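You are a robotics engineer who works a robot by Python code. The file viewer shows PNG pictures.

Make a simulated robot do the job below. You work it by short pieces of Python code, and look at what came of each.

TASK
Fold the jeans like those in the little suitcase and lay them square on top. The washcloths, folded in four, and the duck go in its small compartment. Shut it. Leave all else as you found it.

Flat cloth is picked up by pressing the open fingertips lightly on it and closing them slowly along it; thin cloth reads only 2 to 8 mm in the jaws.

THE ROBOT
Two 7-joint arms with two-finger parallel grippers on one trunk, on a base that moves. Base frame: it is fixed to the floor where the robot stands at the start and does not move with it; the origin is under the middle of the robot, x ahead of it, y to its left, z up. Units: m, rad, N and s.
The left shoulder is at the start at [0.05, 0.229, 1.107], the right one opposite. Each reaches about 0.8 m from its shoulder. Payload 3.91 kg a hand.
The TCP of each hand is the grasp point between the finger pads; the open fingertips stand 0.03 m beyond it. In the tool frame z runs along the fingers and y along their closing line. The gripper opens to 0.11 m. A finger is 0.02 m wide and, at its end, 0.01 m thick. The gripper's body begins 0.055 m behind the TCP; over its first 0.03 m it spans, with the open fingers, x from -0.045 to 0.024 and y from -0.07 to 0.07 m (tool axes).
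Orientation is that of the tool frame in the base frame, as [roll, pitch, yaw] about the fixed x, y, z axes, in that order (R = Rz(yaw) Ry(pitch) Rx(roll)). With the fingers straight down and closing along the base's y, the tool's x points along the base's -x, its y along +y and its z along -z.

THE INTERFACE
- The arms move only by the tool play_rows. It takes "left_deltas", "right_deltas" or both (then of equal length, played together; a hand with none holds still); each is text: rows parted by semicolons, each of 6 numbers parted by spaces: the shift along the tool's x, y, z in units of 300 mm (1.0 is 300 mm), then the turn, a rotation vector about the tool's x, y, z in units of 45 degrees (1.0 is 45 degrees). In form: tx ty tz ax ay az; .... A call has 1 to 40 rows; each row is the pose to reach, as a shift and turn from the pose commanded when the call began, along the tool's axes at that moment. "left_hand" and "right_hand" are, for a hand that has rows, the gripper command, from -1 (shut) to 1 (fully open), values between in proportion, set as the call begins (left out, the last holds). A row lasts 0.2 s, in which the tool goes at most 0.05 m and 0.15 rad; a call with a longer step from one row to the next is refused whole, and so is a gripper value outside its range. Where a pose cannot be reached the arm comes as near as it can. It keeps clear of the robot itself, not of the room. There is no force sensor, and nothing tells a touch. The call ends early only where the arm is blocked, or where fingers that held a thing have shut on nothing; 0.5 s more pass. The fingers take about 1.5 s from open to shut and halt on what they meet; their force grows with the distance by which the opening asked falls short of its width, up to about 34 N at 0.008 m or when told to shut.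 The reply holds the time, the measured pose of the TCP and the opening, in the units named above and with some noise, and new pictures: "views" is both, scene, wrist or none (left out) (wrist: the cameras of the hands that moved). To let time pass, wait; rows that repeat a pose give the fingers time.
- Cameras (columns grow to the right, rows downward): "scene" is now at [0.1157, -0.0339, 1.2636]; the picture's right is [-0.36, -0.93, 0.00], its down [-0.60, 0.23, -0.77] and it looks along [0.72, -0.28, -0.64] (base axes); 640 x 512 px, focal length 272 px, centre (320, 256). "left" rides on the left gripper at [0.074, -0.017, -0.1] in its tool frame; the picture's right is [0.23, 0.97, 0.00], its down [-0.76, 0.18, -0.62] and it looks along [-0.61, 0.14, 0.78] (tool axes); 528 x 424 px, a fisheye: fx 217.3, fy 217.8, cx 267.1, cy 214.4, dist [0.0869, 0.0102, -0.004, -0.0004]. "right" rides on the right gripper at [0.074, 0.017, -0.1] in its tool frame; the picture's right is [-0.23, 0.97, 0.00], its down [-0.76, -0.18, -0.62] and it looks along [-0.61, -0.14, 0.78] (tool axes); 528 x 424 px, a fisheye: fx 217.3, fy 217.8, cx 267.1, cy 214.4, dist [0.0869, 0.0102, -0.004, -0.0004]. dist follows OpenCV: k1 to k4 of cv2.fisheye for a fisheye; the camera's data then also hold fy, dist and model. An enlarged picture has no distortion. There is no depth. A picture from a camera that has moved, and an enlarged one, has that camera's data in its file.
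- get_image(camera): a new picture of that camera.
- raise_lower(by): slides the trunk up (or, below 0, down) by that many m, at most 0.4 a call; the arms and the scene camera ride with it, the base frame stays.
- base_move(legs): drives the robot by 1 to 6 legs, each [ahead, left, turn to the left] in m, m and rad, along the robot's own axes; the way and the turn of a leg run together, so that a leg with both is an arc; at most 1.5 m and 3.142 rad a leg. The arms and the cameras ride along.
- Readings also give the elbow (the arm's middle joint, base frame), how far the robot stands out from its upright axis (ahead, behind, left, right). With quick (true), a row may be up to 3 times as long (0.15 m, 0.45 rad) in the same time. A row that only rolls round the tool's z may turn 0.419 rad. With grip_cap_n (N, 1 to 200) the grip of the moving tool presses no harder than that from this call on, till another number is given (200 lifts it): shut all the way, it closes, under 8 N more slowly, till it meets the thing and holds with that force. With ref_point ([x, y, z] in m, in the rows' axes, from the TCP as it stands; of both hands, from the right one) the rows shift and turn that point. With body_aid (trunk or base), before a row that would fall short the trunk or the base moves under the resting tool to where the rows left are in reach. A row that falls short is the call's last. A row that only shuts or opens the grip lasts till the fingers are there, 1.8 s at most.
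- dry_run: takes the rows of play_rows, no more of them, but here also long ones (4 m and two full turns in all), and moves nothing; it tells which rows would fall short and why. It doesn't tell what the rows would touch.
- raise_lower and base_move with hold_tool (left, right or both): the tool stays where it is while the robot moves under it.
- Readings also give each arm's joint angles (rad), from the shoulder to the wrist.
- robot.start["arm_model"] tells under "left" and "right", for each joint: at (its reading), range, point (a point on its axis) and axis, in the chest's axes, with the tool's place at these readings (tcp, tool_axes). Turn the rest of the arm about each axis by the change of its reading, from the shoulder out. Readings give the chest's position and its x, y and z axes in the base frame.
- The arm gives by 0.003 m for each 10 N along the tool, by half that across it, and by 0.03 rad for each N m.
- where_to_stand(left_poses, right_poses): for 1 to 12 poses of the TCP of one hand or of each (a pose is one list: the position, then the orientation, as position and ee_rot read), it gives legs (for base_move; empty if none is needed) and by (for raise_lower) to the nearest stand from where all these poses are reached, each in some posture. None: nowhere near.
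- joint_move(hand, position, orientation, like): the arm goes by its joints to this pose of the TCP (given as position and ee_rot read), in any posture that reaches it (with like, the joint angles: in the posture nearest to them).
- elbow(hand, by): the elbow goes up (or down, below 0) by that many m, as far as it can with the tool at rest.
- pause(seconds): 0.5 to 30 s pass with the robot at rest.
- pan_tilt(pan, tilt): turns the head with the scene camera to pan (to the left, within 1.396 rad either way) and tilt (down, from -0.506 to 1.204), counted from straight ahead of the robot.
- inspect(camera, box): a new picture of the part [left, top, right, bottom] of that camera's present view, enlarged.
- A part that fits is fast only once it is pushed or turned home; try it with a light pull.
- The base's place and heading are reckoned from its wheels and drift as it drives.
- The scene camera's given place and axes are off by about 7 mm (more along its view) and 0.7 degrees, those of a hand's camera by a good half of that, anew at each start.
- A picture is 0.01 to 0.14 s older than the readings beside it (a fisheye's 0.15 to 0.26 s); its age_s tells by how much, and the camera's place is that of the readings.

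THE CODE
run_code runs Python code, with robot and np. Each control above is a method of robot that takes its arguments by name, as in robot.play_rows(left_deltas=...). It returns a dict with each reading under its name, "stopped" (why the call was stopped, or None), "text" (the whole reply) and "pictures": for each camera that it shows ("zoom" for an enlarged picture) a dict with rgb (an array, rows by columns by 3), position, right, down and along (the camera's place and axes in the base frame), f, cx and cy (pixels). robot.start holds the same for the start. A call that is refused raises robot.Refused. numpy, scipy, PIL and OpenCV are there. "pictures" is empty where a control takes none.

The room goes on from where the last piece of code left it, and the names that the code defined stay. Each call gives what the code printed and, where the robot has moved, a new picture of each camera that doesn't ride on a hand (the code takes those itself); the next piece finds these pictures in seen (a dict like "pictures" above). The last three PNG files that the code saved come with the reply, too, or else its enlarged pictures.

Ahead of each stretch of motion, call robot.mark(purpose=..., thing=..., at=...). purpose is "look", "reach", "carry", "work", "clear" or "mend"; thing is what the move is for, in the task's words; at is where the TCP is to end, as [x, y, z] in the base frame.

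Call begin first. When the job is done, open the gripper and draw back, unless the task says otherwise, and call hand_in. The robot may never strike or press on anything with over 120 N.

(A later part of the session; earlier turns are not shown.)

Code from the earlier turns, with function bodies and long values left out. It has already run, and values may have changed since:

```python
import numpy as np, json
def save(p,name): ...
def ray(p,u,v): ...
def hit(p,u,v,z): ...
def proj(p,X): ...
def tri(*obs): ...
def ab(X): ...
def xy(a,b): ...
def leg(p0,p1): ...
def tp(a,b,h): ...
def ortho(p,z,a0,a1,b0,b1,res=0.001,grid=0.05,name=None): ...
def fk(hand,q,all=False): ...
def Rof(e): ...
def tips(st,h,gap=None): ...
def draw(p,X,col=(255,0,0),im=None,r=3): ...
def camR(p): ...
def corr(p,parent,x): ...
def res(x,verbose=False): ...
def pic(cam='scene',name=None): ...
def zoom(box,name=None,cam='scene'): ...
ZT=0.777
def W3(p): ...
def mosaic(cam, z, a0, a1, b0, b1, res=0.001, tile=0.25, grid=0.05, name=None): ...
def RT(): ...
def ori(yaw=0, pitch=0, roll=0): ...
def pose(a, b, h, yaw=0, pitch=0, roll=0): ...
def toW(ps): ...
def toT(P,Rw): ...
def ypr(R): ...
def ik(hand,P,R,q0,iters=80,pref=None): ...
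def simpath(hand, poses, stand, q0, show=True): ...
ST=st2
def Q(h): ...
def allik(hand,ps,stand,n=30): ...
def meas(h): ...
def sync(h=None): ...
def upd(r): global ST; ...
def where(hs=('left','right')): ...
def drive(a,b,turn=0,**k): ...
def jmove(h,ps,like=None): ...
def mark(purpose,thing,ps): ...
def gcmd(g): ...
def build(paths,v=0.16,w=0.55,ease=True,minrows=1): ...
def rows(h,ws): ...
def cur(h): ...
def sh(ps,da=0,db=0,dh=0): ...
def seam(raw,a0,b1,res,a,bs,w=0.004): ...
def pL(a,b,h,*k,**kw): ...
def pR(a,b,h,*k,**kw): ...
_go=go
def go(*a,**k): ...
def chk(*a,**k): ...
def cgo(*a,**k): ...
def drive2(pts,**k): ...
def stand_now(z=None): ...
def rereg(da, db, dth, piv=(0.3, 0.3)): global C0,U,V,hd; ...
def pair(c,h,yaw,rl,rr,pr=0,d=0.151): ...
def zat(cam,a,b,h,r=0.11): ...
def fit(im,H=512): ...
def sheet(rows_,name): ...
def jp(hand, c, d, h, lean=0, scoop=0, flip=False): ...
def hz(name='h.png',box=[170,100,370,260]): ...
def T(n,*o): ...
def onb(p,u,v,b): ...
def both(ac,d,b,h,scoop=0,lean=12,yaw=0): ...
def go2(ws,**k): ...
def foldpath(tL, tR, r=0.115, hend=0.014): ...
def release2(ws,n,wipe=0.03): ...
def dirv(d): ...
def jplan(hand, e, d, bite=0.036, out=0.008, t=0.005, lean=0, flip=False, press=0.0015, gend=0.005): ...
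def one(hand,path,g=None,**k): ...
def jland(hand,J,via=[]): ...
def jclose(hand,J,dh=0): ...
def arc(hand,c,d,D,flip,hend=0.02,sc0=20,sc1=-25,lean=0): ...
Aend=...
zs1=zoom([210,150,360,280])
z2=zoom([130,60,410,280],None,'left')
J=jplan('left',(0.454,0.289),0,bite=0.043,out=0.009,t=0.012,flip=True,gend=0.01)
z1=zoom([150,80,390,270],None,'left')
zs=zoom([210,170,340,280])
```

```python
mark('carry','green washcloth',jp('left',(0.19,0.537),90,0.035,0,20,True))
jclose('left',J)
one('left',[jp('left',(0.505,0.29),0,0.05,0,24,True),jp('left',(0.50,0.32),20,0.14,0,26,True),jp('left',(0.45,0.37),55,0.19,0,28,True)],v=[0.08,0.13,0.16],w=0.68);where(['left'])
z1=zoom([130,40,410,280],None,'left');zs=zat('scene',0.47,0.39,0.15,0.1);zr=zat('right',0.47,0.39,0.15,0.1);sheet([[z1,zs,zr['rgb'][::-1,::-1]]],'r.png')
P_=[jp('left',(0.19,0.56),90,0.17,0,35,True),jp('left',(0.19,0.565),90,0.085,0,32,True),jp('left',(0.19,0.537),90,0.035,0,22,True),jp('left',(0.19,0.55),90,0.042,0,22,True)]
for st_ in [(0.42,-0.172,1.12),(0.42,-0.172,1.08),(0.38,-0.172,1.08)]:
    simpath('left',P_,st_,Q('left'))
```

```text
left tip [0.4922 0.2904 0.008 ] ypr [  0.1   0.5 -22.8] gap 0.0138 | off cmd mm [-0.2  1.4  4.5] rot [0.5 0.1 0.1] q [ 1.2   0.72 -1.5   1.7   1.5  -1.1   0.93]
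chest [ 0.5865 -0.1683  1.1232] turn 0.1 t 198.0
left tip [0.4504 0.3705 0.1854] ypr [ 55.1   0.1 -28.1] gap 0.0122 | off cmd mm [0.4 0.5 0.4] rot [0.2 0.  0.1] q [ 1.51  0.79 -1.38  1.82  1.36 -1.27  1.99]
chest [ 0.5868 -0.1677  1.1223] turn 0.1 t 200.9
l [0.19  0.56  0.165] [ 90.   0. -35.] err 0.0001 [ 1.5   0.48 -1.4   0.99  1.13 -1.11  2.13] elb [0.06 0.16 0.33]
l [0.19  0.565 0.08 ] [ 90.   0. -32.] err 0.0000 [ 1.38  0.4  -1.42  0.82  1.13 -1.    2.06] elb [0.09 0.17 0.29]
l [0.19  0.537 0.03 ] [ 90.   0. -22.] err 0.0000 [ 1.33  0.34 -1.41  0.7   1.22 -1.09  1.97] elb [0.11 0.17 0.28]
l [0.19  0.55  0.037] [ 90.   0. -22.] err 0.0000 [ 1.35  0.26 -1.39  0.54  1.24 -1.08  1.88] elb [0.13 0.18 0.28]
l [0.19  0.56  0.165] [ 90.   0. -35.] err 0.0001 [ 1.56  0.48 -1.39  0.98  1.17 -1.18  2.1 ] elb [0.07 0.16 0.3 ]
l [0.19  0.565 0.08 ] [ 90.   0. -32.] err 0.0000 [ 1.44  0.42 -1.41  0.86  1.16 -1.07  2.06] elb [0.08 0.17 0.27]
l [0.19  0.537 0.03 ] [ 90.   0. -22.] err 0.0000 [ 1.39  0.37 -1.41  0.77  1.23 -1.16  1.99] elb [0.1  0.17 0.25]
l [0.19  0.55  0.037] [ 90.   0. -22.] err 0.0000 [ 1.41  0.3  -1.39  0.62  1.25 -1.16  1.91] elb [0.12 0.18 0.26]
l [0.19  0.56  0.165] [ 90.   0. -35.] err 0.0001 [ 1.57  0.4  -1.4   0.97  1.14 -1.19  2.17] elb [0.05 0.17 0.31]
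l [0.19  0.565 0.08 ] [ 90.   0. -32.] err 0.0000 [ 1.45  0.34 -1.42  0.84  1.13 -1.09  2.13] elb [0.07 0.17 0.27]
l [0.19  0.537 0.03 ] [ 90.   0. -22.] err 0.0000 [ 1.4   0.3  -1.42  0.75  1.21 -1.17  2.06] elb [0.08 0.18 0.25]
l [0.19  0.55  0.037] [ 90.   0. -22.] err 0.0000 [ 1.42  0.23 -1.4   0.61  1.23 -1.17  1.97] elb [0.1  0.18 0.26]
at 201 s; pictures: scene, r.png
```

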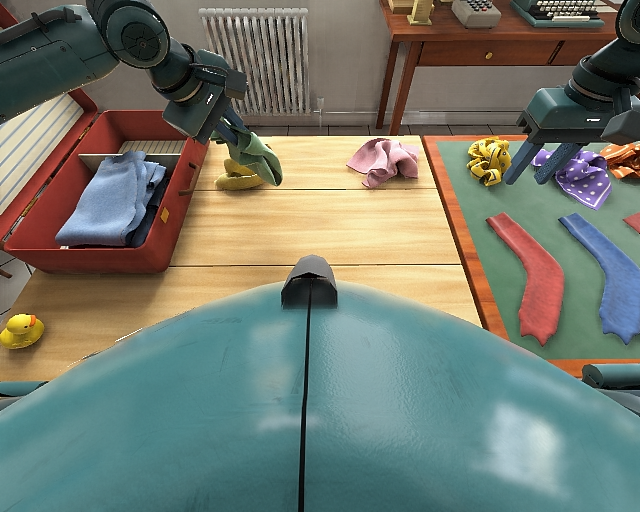

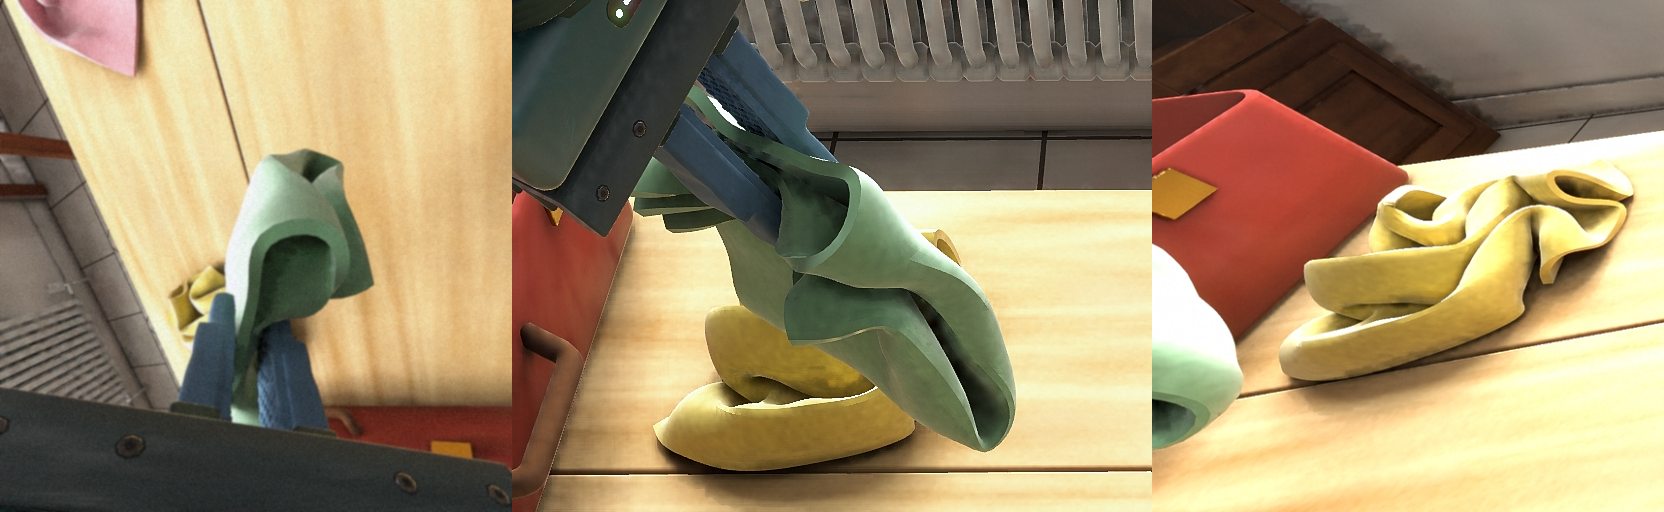

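```python
r=drive2([(0.425,-0.175,0)])
one('left',[jp('left',(0.23,0.46),78,0.2,0,32,True),jp('left',(0.195,0.535),90,0.175,0,35,True)],v=0.15);where()
M=mosaic('scene',ZT,-0.05,0.95,0.1,0.7,name='o2.png');pic('left','l.png')
m1=mosaic('left',ZT+0.0,0.0,0.35,0.42,0.72,res=0.0005,tile=0.18,name='o1.png')
```

```text
left tip [0.1946 0.5351 0.1698] ypr [ 90.1  -0.1 -35. ] gap 0.0120 | off cmd mm [-0.4  0.1 -0.2] rot [-0.  -0.1  0.1] q [ 1.49  0.57 -1.41  1.16  1.11 -1.15  2.22]
right tip [0.7603 0.2535 0.1792] ypr [-0.1  0.1 -0.1] gap 0.0400 | off cmd mm [-0.6  0.1  0.1] rot [0. 0. 0.] q [ 1.61  1.18 -1.44  1.87  1.63 -1.72  0.7 ]
chest [ 0.426  -0.1734  1.1217] turn 0.2 t 205.4
at 206 s; pictures: scene, o2.png, l.png, o1.png
```

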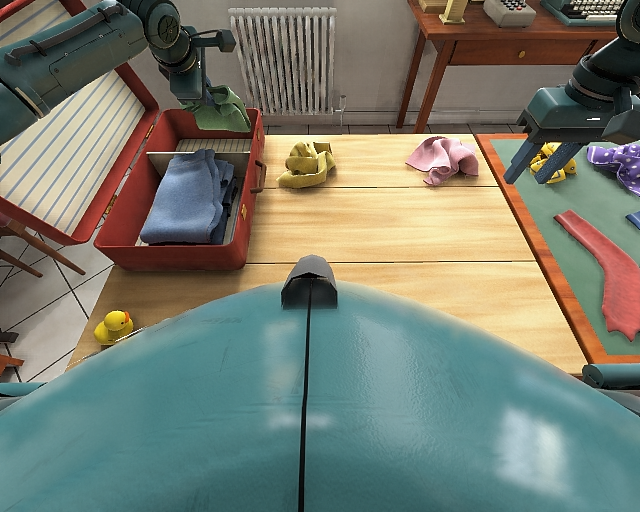

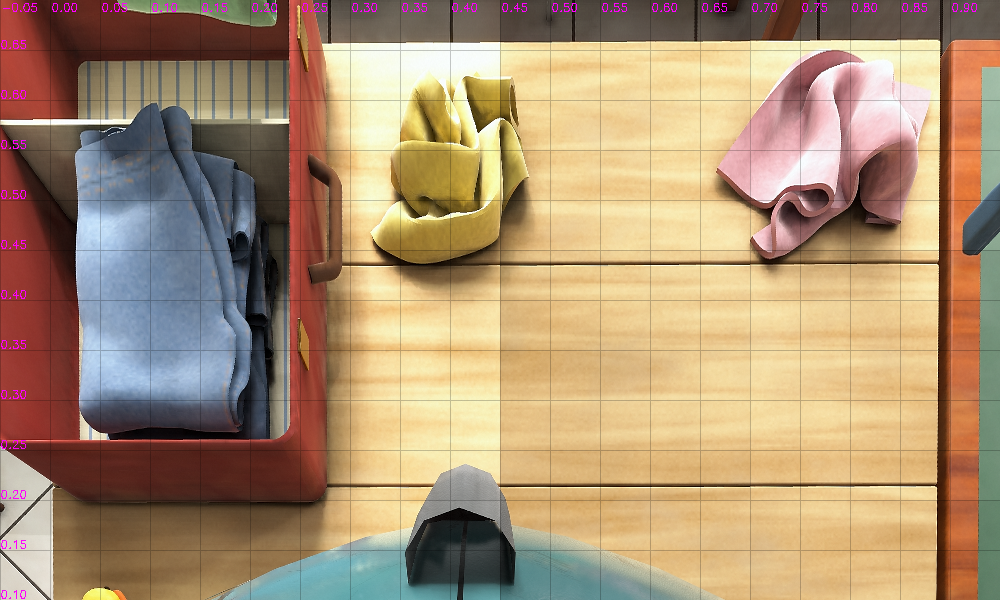

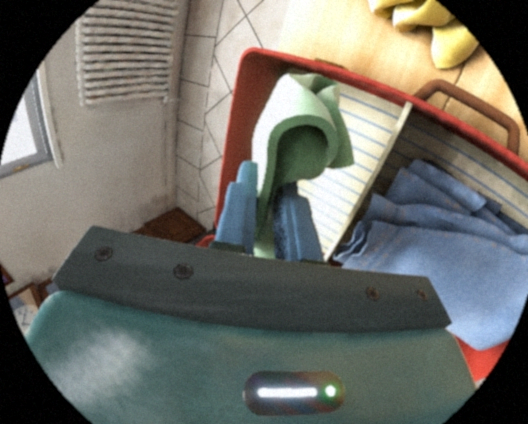

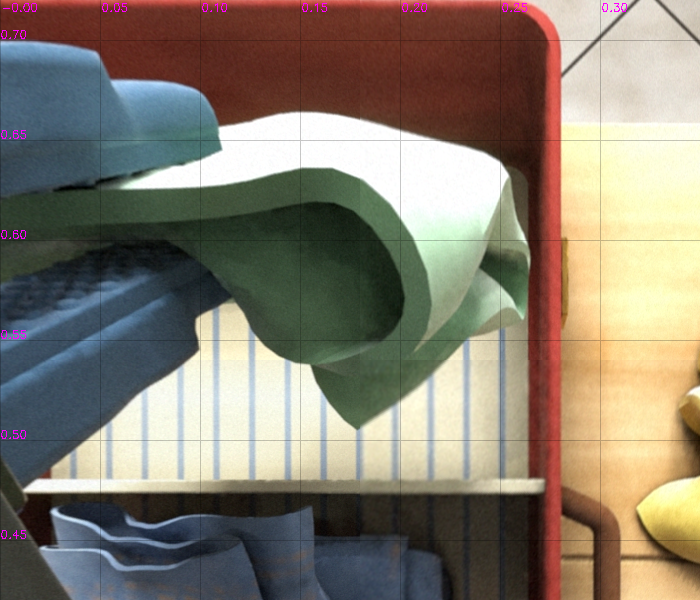

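```python
A_=0.184
one('left',[jp('left',(A_,0.57),90,0.125,0,36,True),jp('left',(A_,0.58),90,0.088,0,35,True),jp('left',(A_,0.56),90,0.058,0,29,True),jp('left',(A_,0.54),90,0.038,0,23,True)],v=[0.09,0.07,0.06,0.05]);where(['left'])
z1=zoom([120,20,440,280],None,'left');zs=zoom([130,80,280,200]);sheet([[z1,zs]],'r.png')
```

```text
left tip [0.1831 0.5401 0.0329] ypr [ 90.1  -0.1 -22.9] gap 0.0116 | off cmd mm [-0.9  0.1 -0.1] rot [-0.1 -0.1  0.1] q [ 1.33  0.35 -1.41  0.68  1.23 -1.06  1.94]
chest [ 0.4261 -0.1738  1.1223] turn 0.2 t 209.1
at 209 s; pictures: scene, r.png
```

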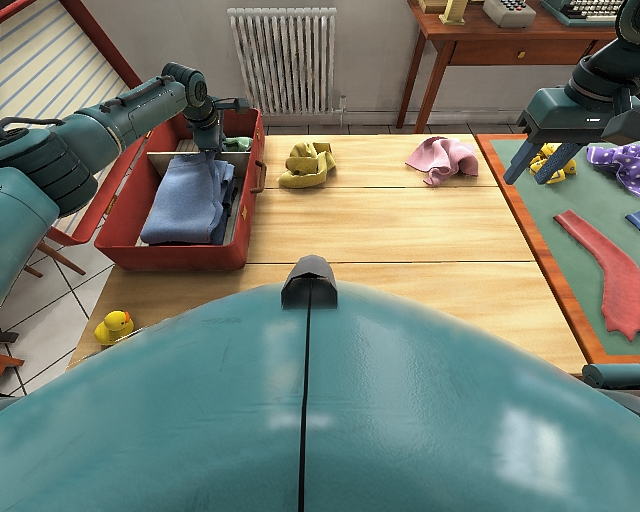

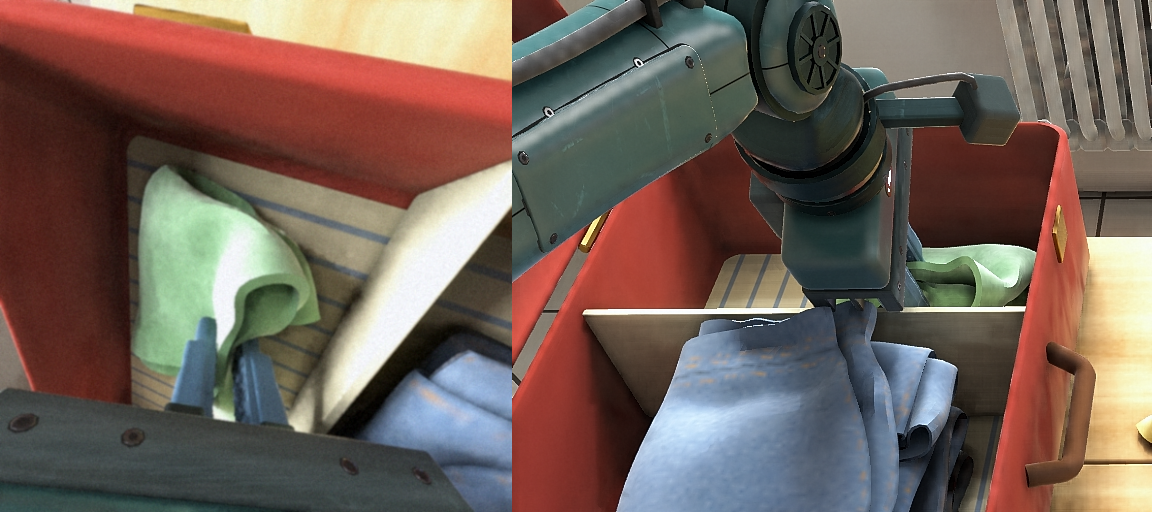

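```python
mark('clear','green washcloth',jp('left',(A_,0.50),90,0.15,0,23,True))
one('left',[jp('left',(A_,0.543),90,0.052,0,23,True)],0.045,v=0.03,hold=1)
z0=zoom([120,20,440,280],None,'left')
one('left',[jp('left',(A_,0.522),90,0.10,0,23,True),jp('left',(A_,0.505),90,0.14,0,22,True)],v=0.08);where(['left'])
z1=zoom([120,20,440,280],None,'left');zs=zoom([130,80,280,200]);sheet([[z0,z1,zs]],'r.png')
```

```text
left tip [0.1829 0.505  0.1344] ypr [ 90.    0.  -22.1] gap 0.0448 | off cmd mm [-1.1 -0.  -0.6] rot [0.1 0.  0. ] q [ 1.48  0.54 -1.4   1.06  1.25 -1.3   2.1 ]
chest [ 0.4261 -0.1737  1.1224] turn 0.2 t 211.7
at 212 s; pictures: scene, r.png
```

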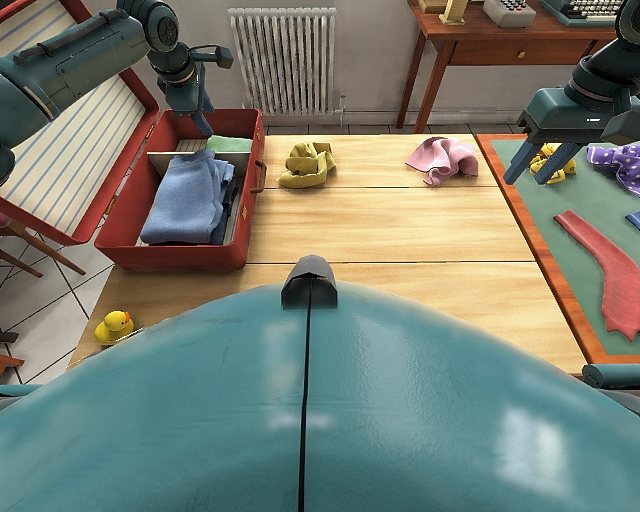

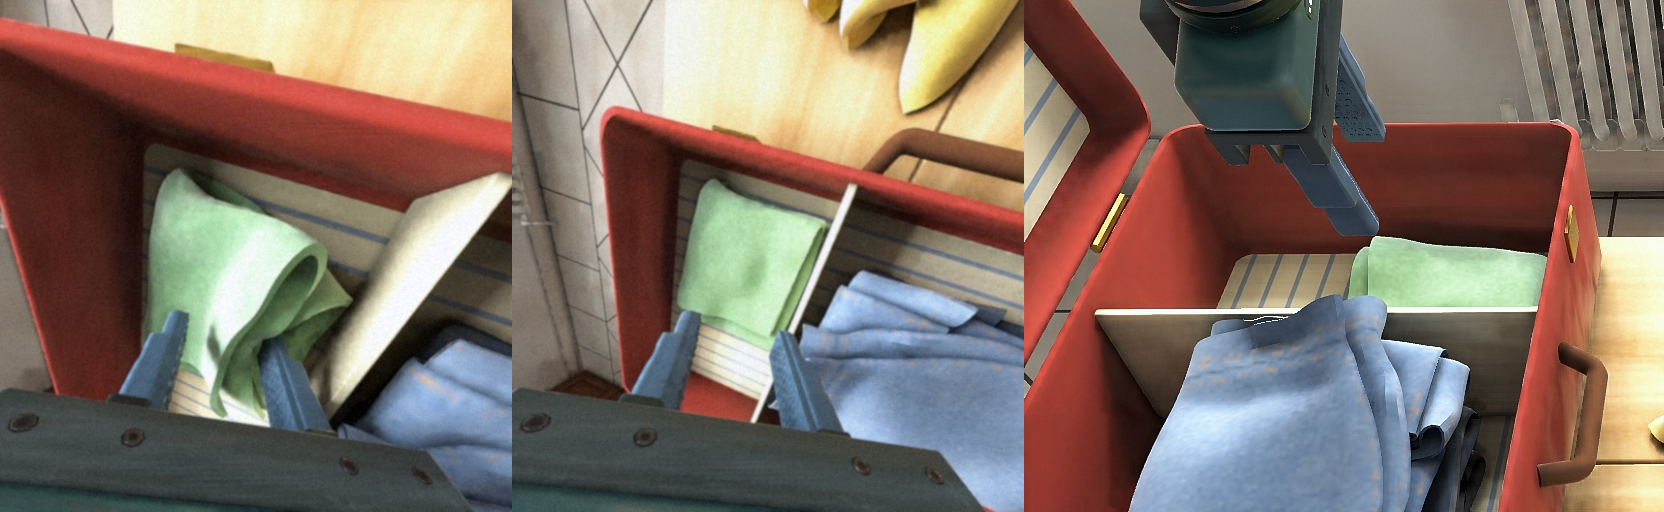

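```python
m1=mosaic('left',ZT+0.012,0.0,0.35,0.42,0.72,res=0.0006,tile=0.18,name='o1.png')
za=zat('left',0.39,0.53,0.01,0.09);zb=zat('scene',0.40,0.53,0.01,0.085)
mark('reach','yellow washcloth',pL(0.335,0.465,0.0))
r=cgo([jp('left',(0.27,0.49),70,0.17,0,15,True),jp('left',(0.35,0.47),35,0.14,5,5,True)],[pR(0.66,0.33,0.17,35),jp('right',(0.52,0.44),160,0.14,0,0,True)],v=0.16,w=0.68,gl=0.04) if False else None
r=cgo(L=[jp('left',(0.27,0.49),60,0.17,5,15,True),jp('left',(0.35,0.47),20,0.13,15,3,True)],v=0.16,w=0.68,gl=0.04);where(['left'])
zc=zat('left',0.40,0.53,0.01,0.09)
sheet([[za,zb,zc['rgb'][::-1,::-1]]],'y.png')
```

```text
left tip [0.3503 0.4696 0.1247] ypr [19.7 14.9 -3.1] gap 0.0396 | off cmd mm [ 0.3 -0.4 -0.3] rot [-0.1 -0.2 -0.3] q [ 1.53  0.18 -1.51  0.96  1.3  -1.43  1.13]
chest [ 0.4261 -0.1737  1.1224] turn 0.2 t 214.0
at 214 s; pictures: scene, o1.png, y.png
```

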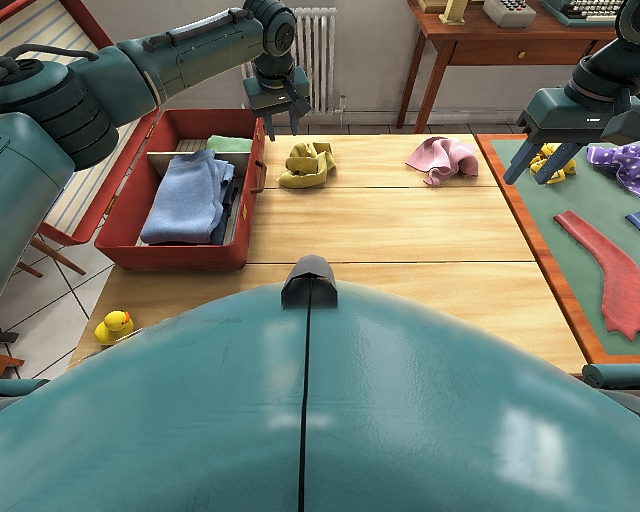

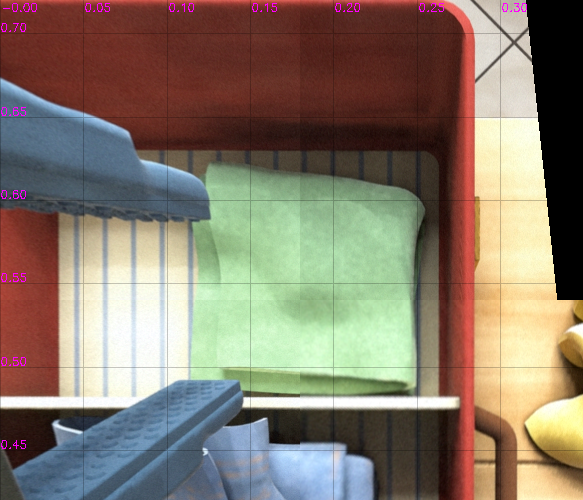

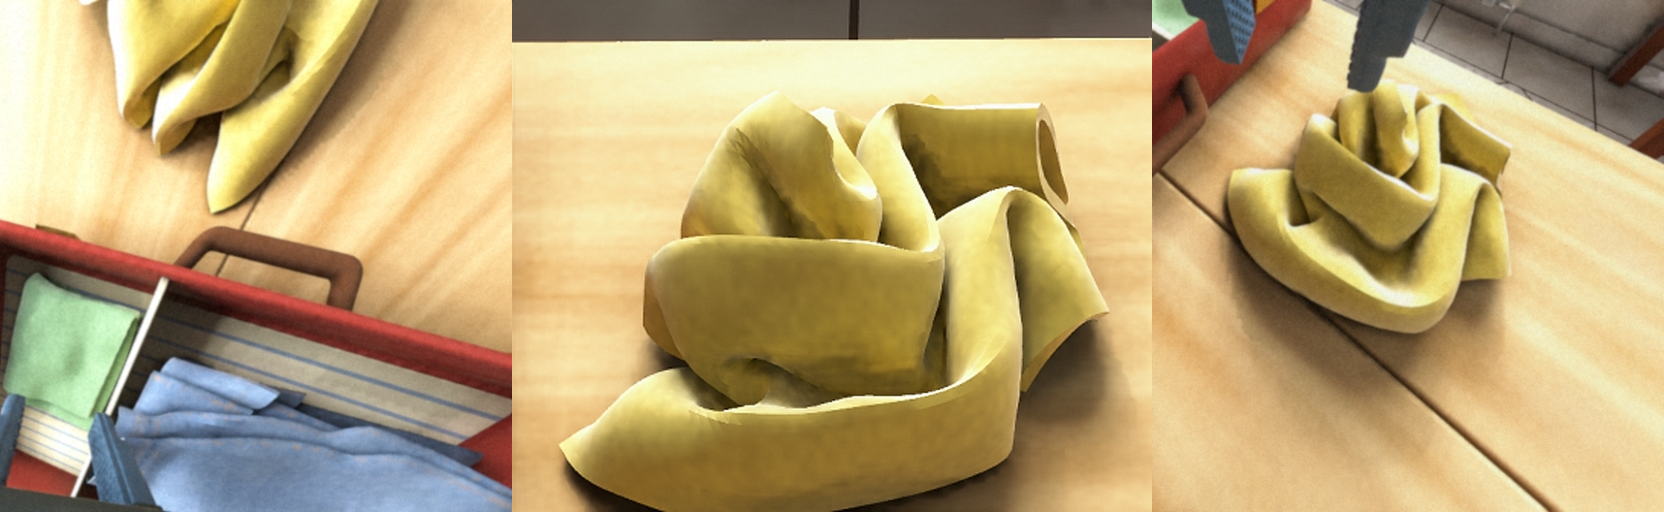

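```python
mark('reach','yellow washcloth',pR(0.47,0.50,0.0))
r=cgo(R=[pR(0.66,0.36,0.16,35,10,-8),pR(0.53,0.485,0.085,62,24,-15)],v=0.17,w=0.68);where(['right'])
z1=zat('right',0.44,0.54,0.01,0.075);pic('right','r.png')
m1=mosaic('right',ZT-0.008,0.3,0.56,0.42,0.66,res=0.0005,tile=0.14)[0];m2=mosaic('left',ZT-0.002,0.3,0.56,0.42,0.66,res=0.0005,tile=0.14)[0]
sheet([[z1['rgb'][::-1,::-1],m1,m2]],'y.png')
```

```text
right tip [0.5293 0.4846 0.0742] ypr [ 61.9  23.9 -14.9] gap 0.0400 | off cmd mm [-0.7 -0.4  0.2] rot [-0.2 -0.  -0. ] q [ 1.38  0.43 -1.48  1.18  1.27 -1.04 -0.24]
chest [ 0.4261 -0.1736  1.1213] turn 0.2 t 216.7
at 217 s; pictures: scene, r.png, y.png
```

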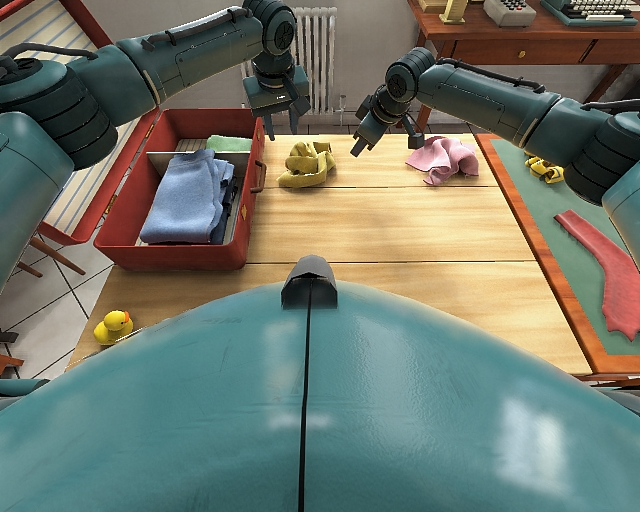

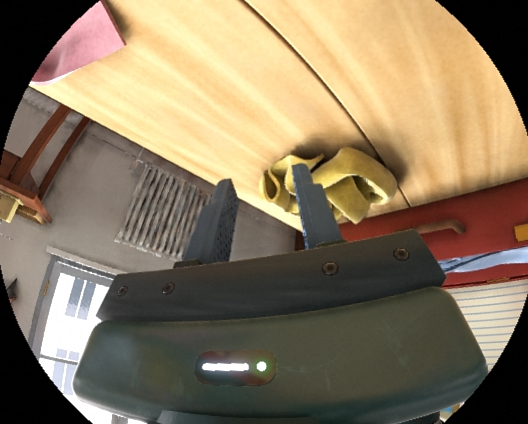

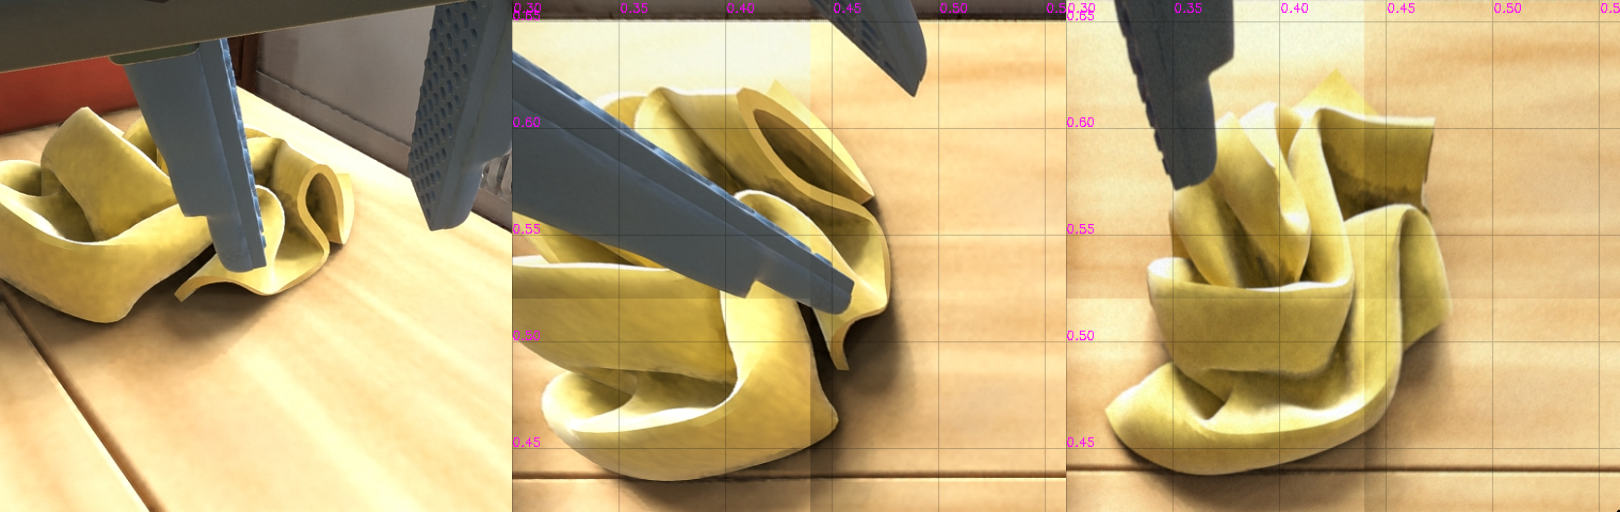

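```python
zs=zoom([310,150,350,190])
print(T('Y2',(z1,179,299),(zb,1025-512,390)) if False else '')
Y=jp('right',(0.461,0.499),88,0.0085,8,17)
r=cgo([pL(0.32,0.38,0.17,0,5),pL(0.31,0.33,0.18,-20,3),pL(0.31,0.32,0.18,-25,3)],[sh(Y,0.022,-0.008,0.045),sh(Y,0.004,-0.002,0.018),Y],gr=0.044,v=[0.13,0.08,0.04],w=0.68);where(['right'])
z1=zoom([170,100,370,260],None,'right');zs=zat('scene',0.46,0.5,0,0.05);sheet([[z1,zs]],'r.png')
```

```text
right tip [ 0.4606  0.4985 -0.0009] ypr [ 88.    7.9 -17.1] gap 0.0438 | off cmd mm [-0.4 -0.5  1.6] rot [ 0.1 -0.1 -0.1] q [ 1.32 -0.01 -1.55  0.55  1.34 -1.05 -0.91]
chest [ 0.4261 -0.1738  1.1224] turn 0.2 t 219.2
at 219 s; pictures: scene, r.png
```

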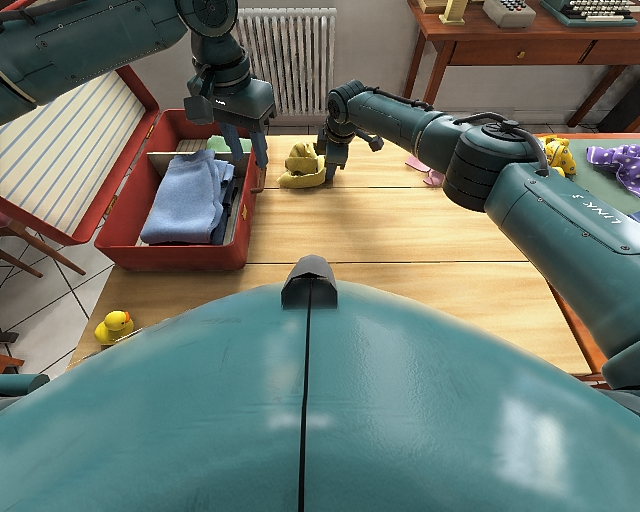

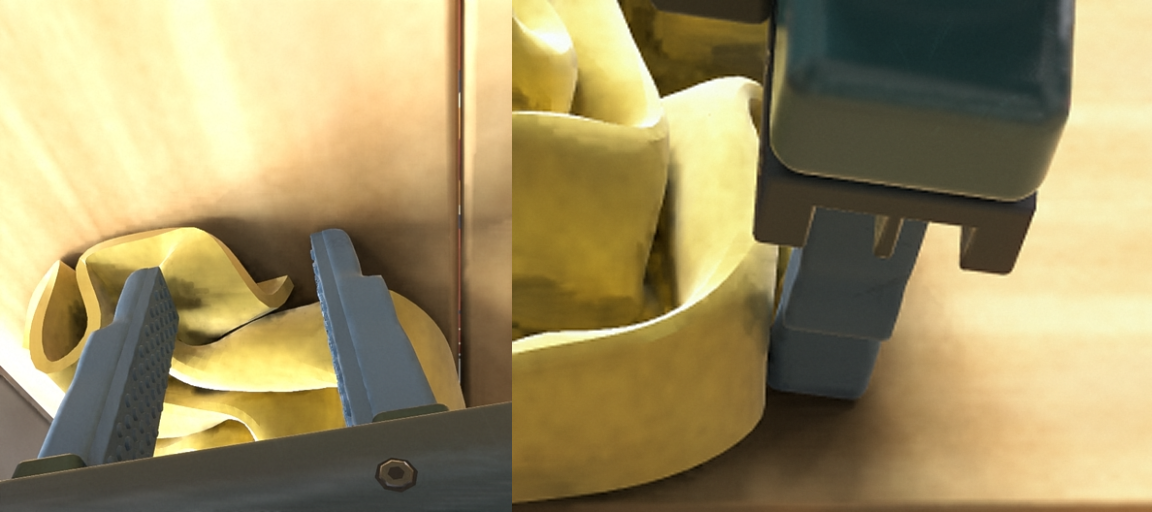

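```python
mark('work','yellow washcloth',pR(0.60,0.25,0.02,90))
one('right',[jp('right',(0.460,0.503),88,0.0055,8,17)],0.022,v=0.02)
z0=zoom([170,100,370,260],None,'right')
one('right',[jp('right',(0.460,0.504),88,0.003,8,17)],0.0,v=0.02,hold=2);where(['right'])
z1=zoom([170,100,370,260],None,'right');sheet([[z0,z1]],'r.png')
```

```text
right tip [ 0.4591  0.5029 -0.0068] ypr [ 88.1   8.1 -17.1] gap 0.0040 | off cmd mm [-0.9 -1.1  1.2] rot [0.1 0.1 0.1] q [ 1.31 -0.06 -1.53  0.44  1.36 -1.03 -0.98]
chest [ 0.4262 -0.174   1.1224] turn 0.2 t 220.8
at 221 s; pictures: scene, r.png
```

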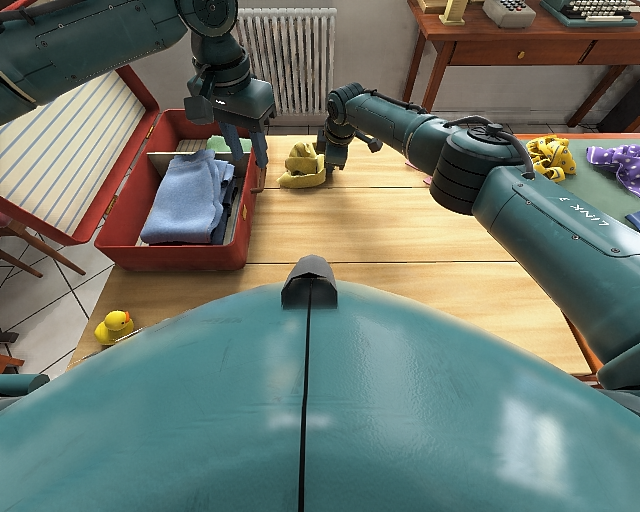

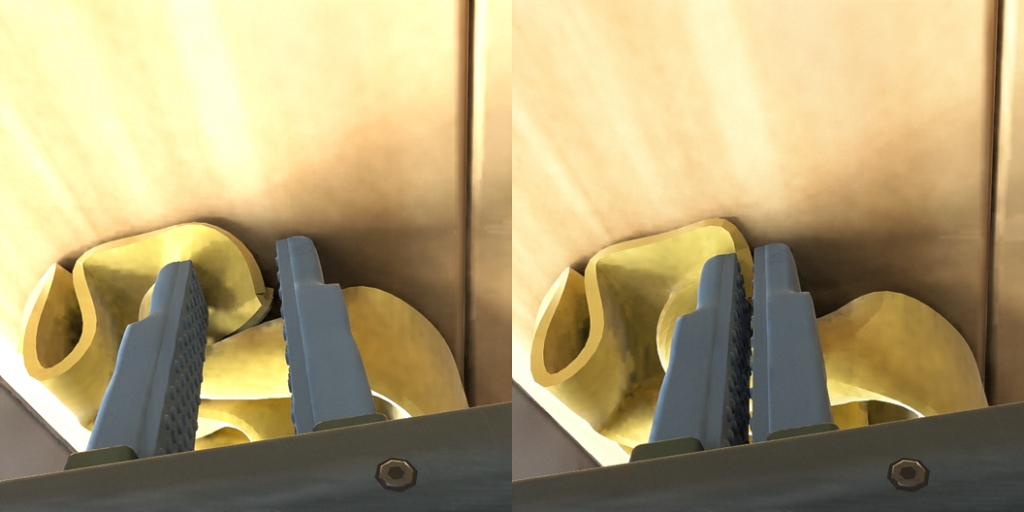

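```python
one('right',[jp('right',(0.475,0.495),88,0.06,10,17),jp('right',(0.52,0.45),90,0.2,14,12),jp('right',(0.56,0.40),90,0.345,20,8)],v=[0.07,0.14,0.14]);where(['right'])
zs=zoom([270,0,520,230],'s.png');pic('right','r.png');pic('left','l.png');
```

```text
right tip [0.5593 0.3997 0.3346] ypr [90.2 20.  -8.2] gap 0.0040 | off cmd mm [-0.7 -0.3  0.6] rot [ 0.2 -0.   0.2] q [ 1.78  0.52 -1.27  1.18  1.76 -1.68 -0.81]
chest [ 0.426  -0.1735  1.1216] turn 0.2 t 224.6
at 225 s; pictures: scene, s.png, r.png, l.png
```

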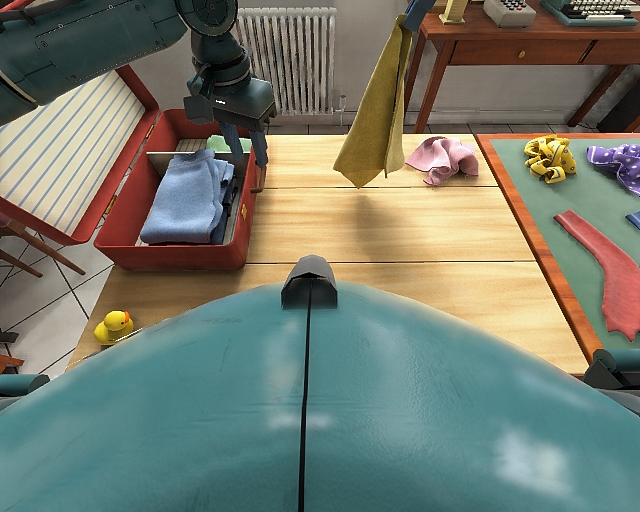

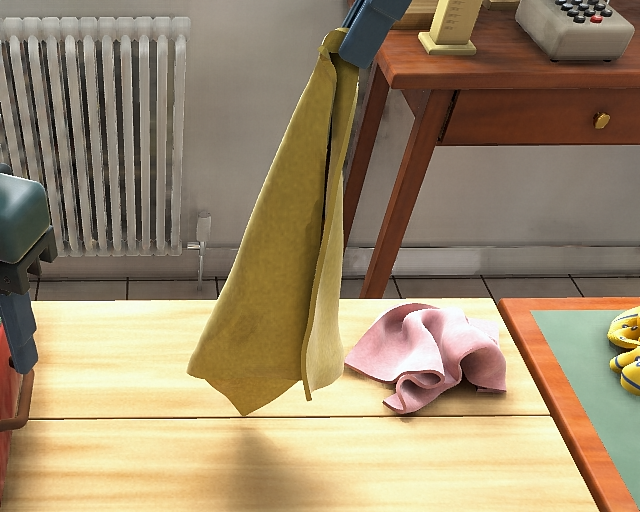

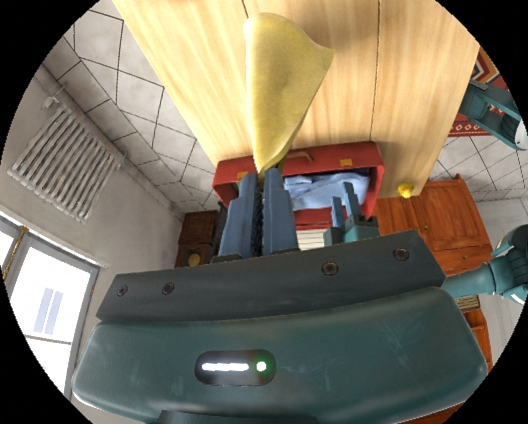

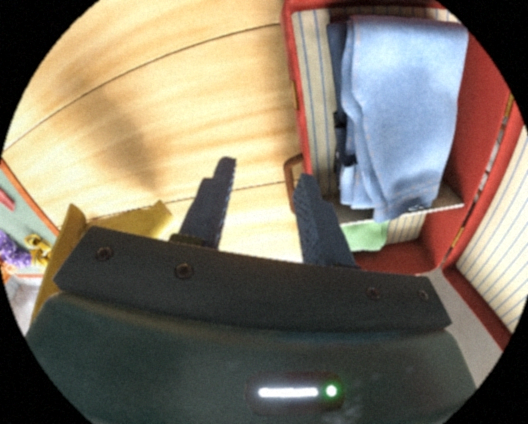

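```python
zs=zoom([320,110,420,200]);zl=zoom([40,170,200,280],None,'left');zr=zoom([220,0,360,190],None,'right');zt=zoom([385,0,435,60])
sheet([[zs,zl],[zr,zt]],'r.png')
```

```text
at 228 s; pictures: r.png
```

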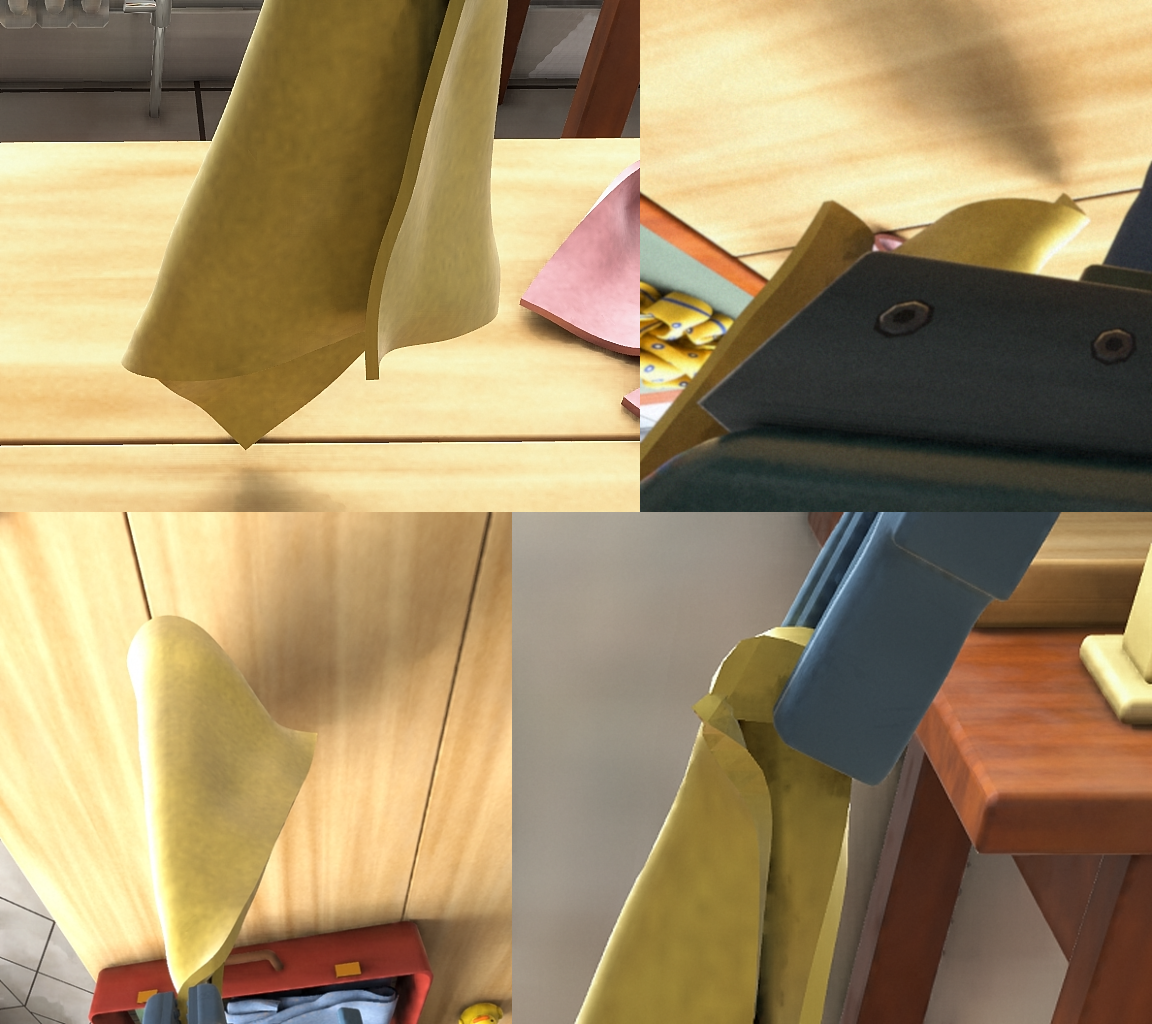

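```python
Y3=T('Y3',(zs,372,379),(zl,190,201),(zr,317,222));print(np.linalg.norm(Y3-cur('right')[0]))
T('diag',(zs,245,450),(zl,1064-640,194))
def along_line(p1,uv1,p2,uvA,uvB):
    # point on the ray of p1 that lies on the image line A-B of p2
    o,d=ray(p1,*uv1);o2,dA=ray(p2,*uvA);_,dB=ray(p2,*uvB);nrm=np.cross(dA,dB);t=((o2-o)@nrm)/(d@nrm);X=ab(o+t*d);X[2]-=ZT;return X
for uv in [(372,330),(380,280),(405,180),(440,50)]: print(along_line(zs,uv,zr,(317,222),(290,305)),along_line(zs,uv,zr,(308,268),(232,420)))
print('bottom edge',along_line(zs,(392,347),zr,(317,222),(275,214)),along_line(zs,(450,340),zr,(275,214),(215,140)))
```

```text
Y3 [0.5528 0.3363 0.1201] [0.0048, 0.0039, 0.0035]
0.22331337821464728
diag [0.5227 0.4119 0.0182] [0.0001, 0.0001]
[0.5468 0.3459 0.1358] [0.5458 0.3423 0.1387]
[0.5469 0.3501 0.1528] [0.5462 0.3478 0.1546]
[0.5495 0.3569 0.1853] [0.5495 0.3568 0.1853]
[0.5533 0.3647 0.2234] [0.554  0.3672 0.222 ]
bottom edge [0.5668 0.385  0.0955] [0.5861 0.3799 0.1029]
at 228 s; pictures: none, as the robot has not moved
```

```python
G=pose(0.553,0.362,0.128,-20,72,0);ax=G[1][:,2]
pre=(G[0]-0.065*ax,G[1])
mark('reach','yellow washcloth',G)
path=[pose(0.41,0.285,0.18,-22,35),(pre[0]-0.02*ax+[-0.01,0,0.005],ori(-20,66)),pre]
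simpath('left',path+[G],stand_now(),Q('left'))
print(_go(L=path+[G],dry=True))
one('left',path,0.04,v=[0.17,0.15,0.08],w=0.68);where()
zl=zoom([150,60,390,270],None,'left');zs=zoom([300,110,420,220]);zr=zoom([220,0,420,190],None,'right');sheet([[zl,zs,zr]],'r.png')
```

```text
l [0.41  0.285 0.18 ] [-22.  35.  -0.] err 0.0000 [ 1.55  0.51 -1.5   2.11  1.01 -1.42  1.24] elb [0.06 0.16 0.34]
l [0.5154 0.286  0.1593] [-20.  66.   0.] err 0.0001 [ 1.39  0.18 -1.76  2.07  0.15 -1.52  1.66] elb [0.16 0.18 0.28]
l [0.5319 0.3039 0.1481] [-20.  72.   0.] err 0.0000 [ 1.34  0.14 -1.81  1.96 -0.01 -1.48  1.7 ] elb [0.17 0.18 0.27]
l [0.553 0.362 0.128] [-20.  72.   0.] err 0.0000 [ 1.32  0.09 -1.79  1.7  -0.02 -1.27  1.69] elb [0.19 0.18 0.26]
every row is in reach
left tip [0.5319 0.3045 0.1478] ypr [-20.   72.    0.2] gap 0.0396 | off cmd mm [ 0.1  0.6 -0.2] rot [0.  0.1 0.2] q [ 1.35  0.14 -1.82  1.96 -0.01 -1.48  1.72]
right tip [0.5593 0.3996 0.333 ] ypr [90.2 20.  -8.1] gap 0.0040 | off cmd mm [-0.7 -0.4 -1. ] rot [ 0.1 -0.   0.2] q [ 1.78  0.52 -1.27  1.18  1.76 -1.68 -0.81]
chest [ 0.4261 -0.1734  1.1226] turn 0.2 t 230.2
at 230 s; pictures: scene, r.png
```

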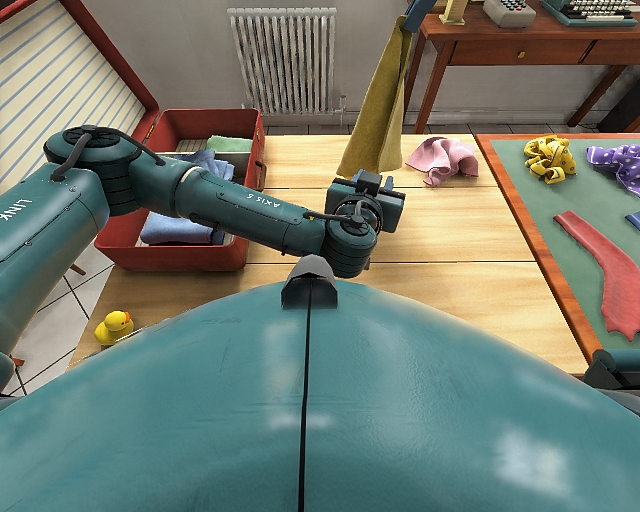

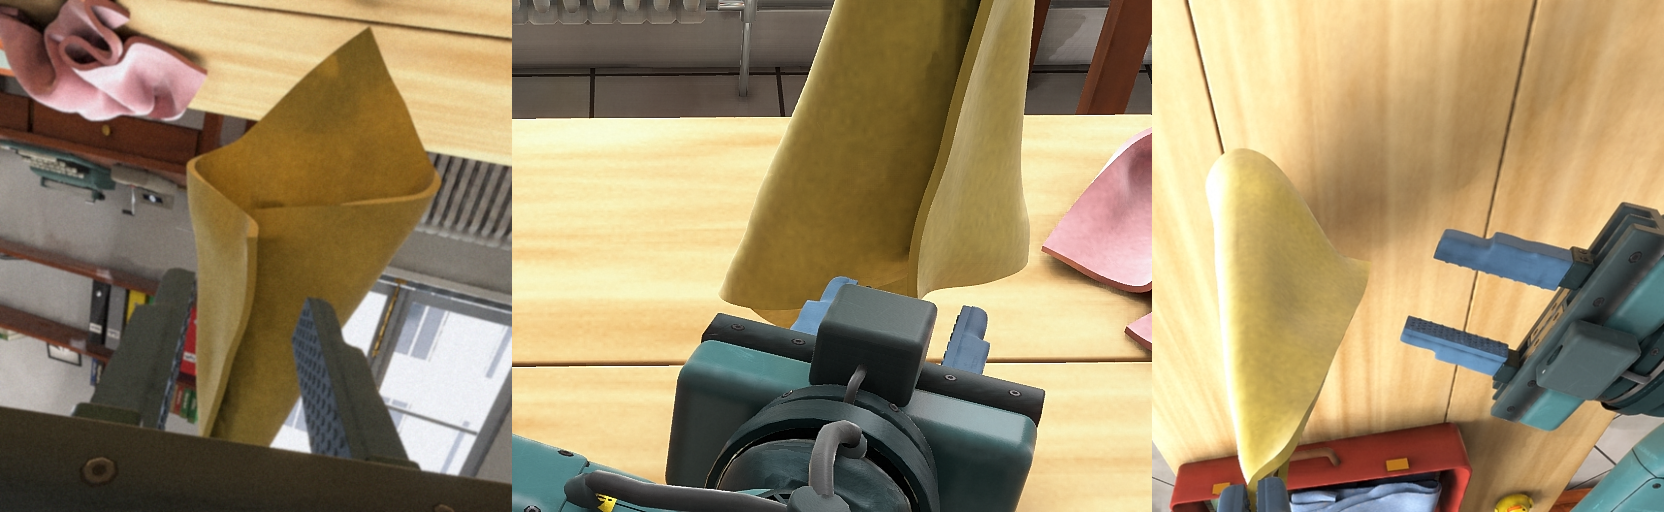

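```python
Y3b=T('Y3',(zl,252,224),(zr,216,262))
tt=tips(ST,'left');print(proj(zr,tt).round(0))
G=(Y3b+0.017*np.array([0,0.28,0.96])+0.022*np.array([0.2,0.92,-0.33]),ori(-18,72));print(G[0])
one('left',[G],v=0.06)
zl=zoom([150,60,390,270],None,'left');zr=zoom([220,0,420,190],None,'right');sheet([[zl,zr]],'r.png')
```

```text
Y3 [0.5515 0.3383 0.1156] [0.0019, 0.0019]
[[286. 278.]
 [294. 258.]
 [290. 265.]
 [298. 245.]
 [258. 345.]
 [252. 360.]
 [262. 332.]
 [256. 346.]]
[0.5559 0.3633 0.1246]
at 232 s; pictures: scene, r.png
```

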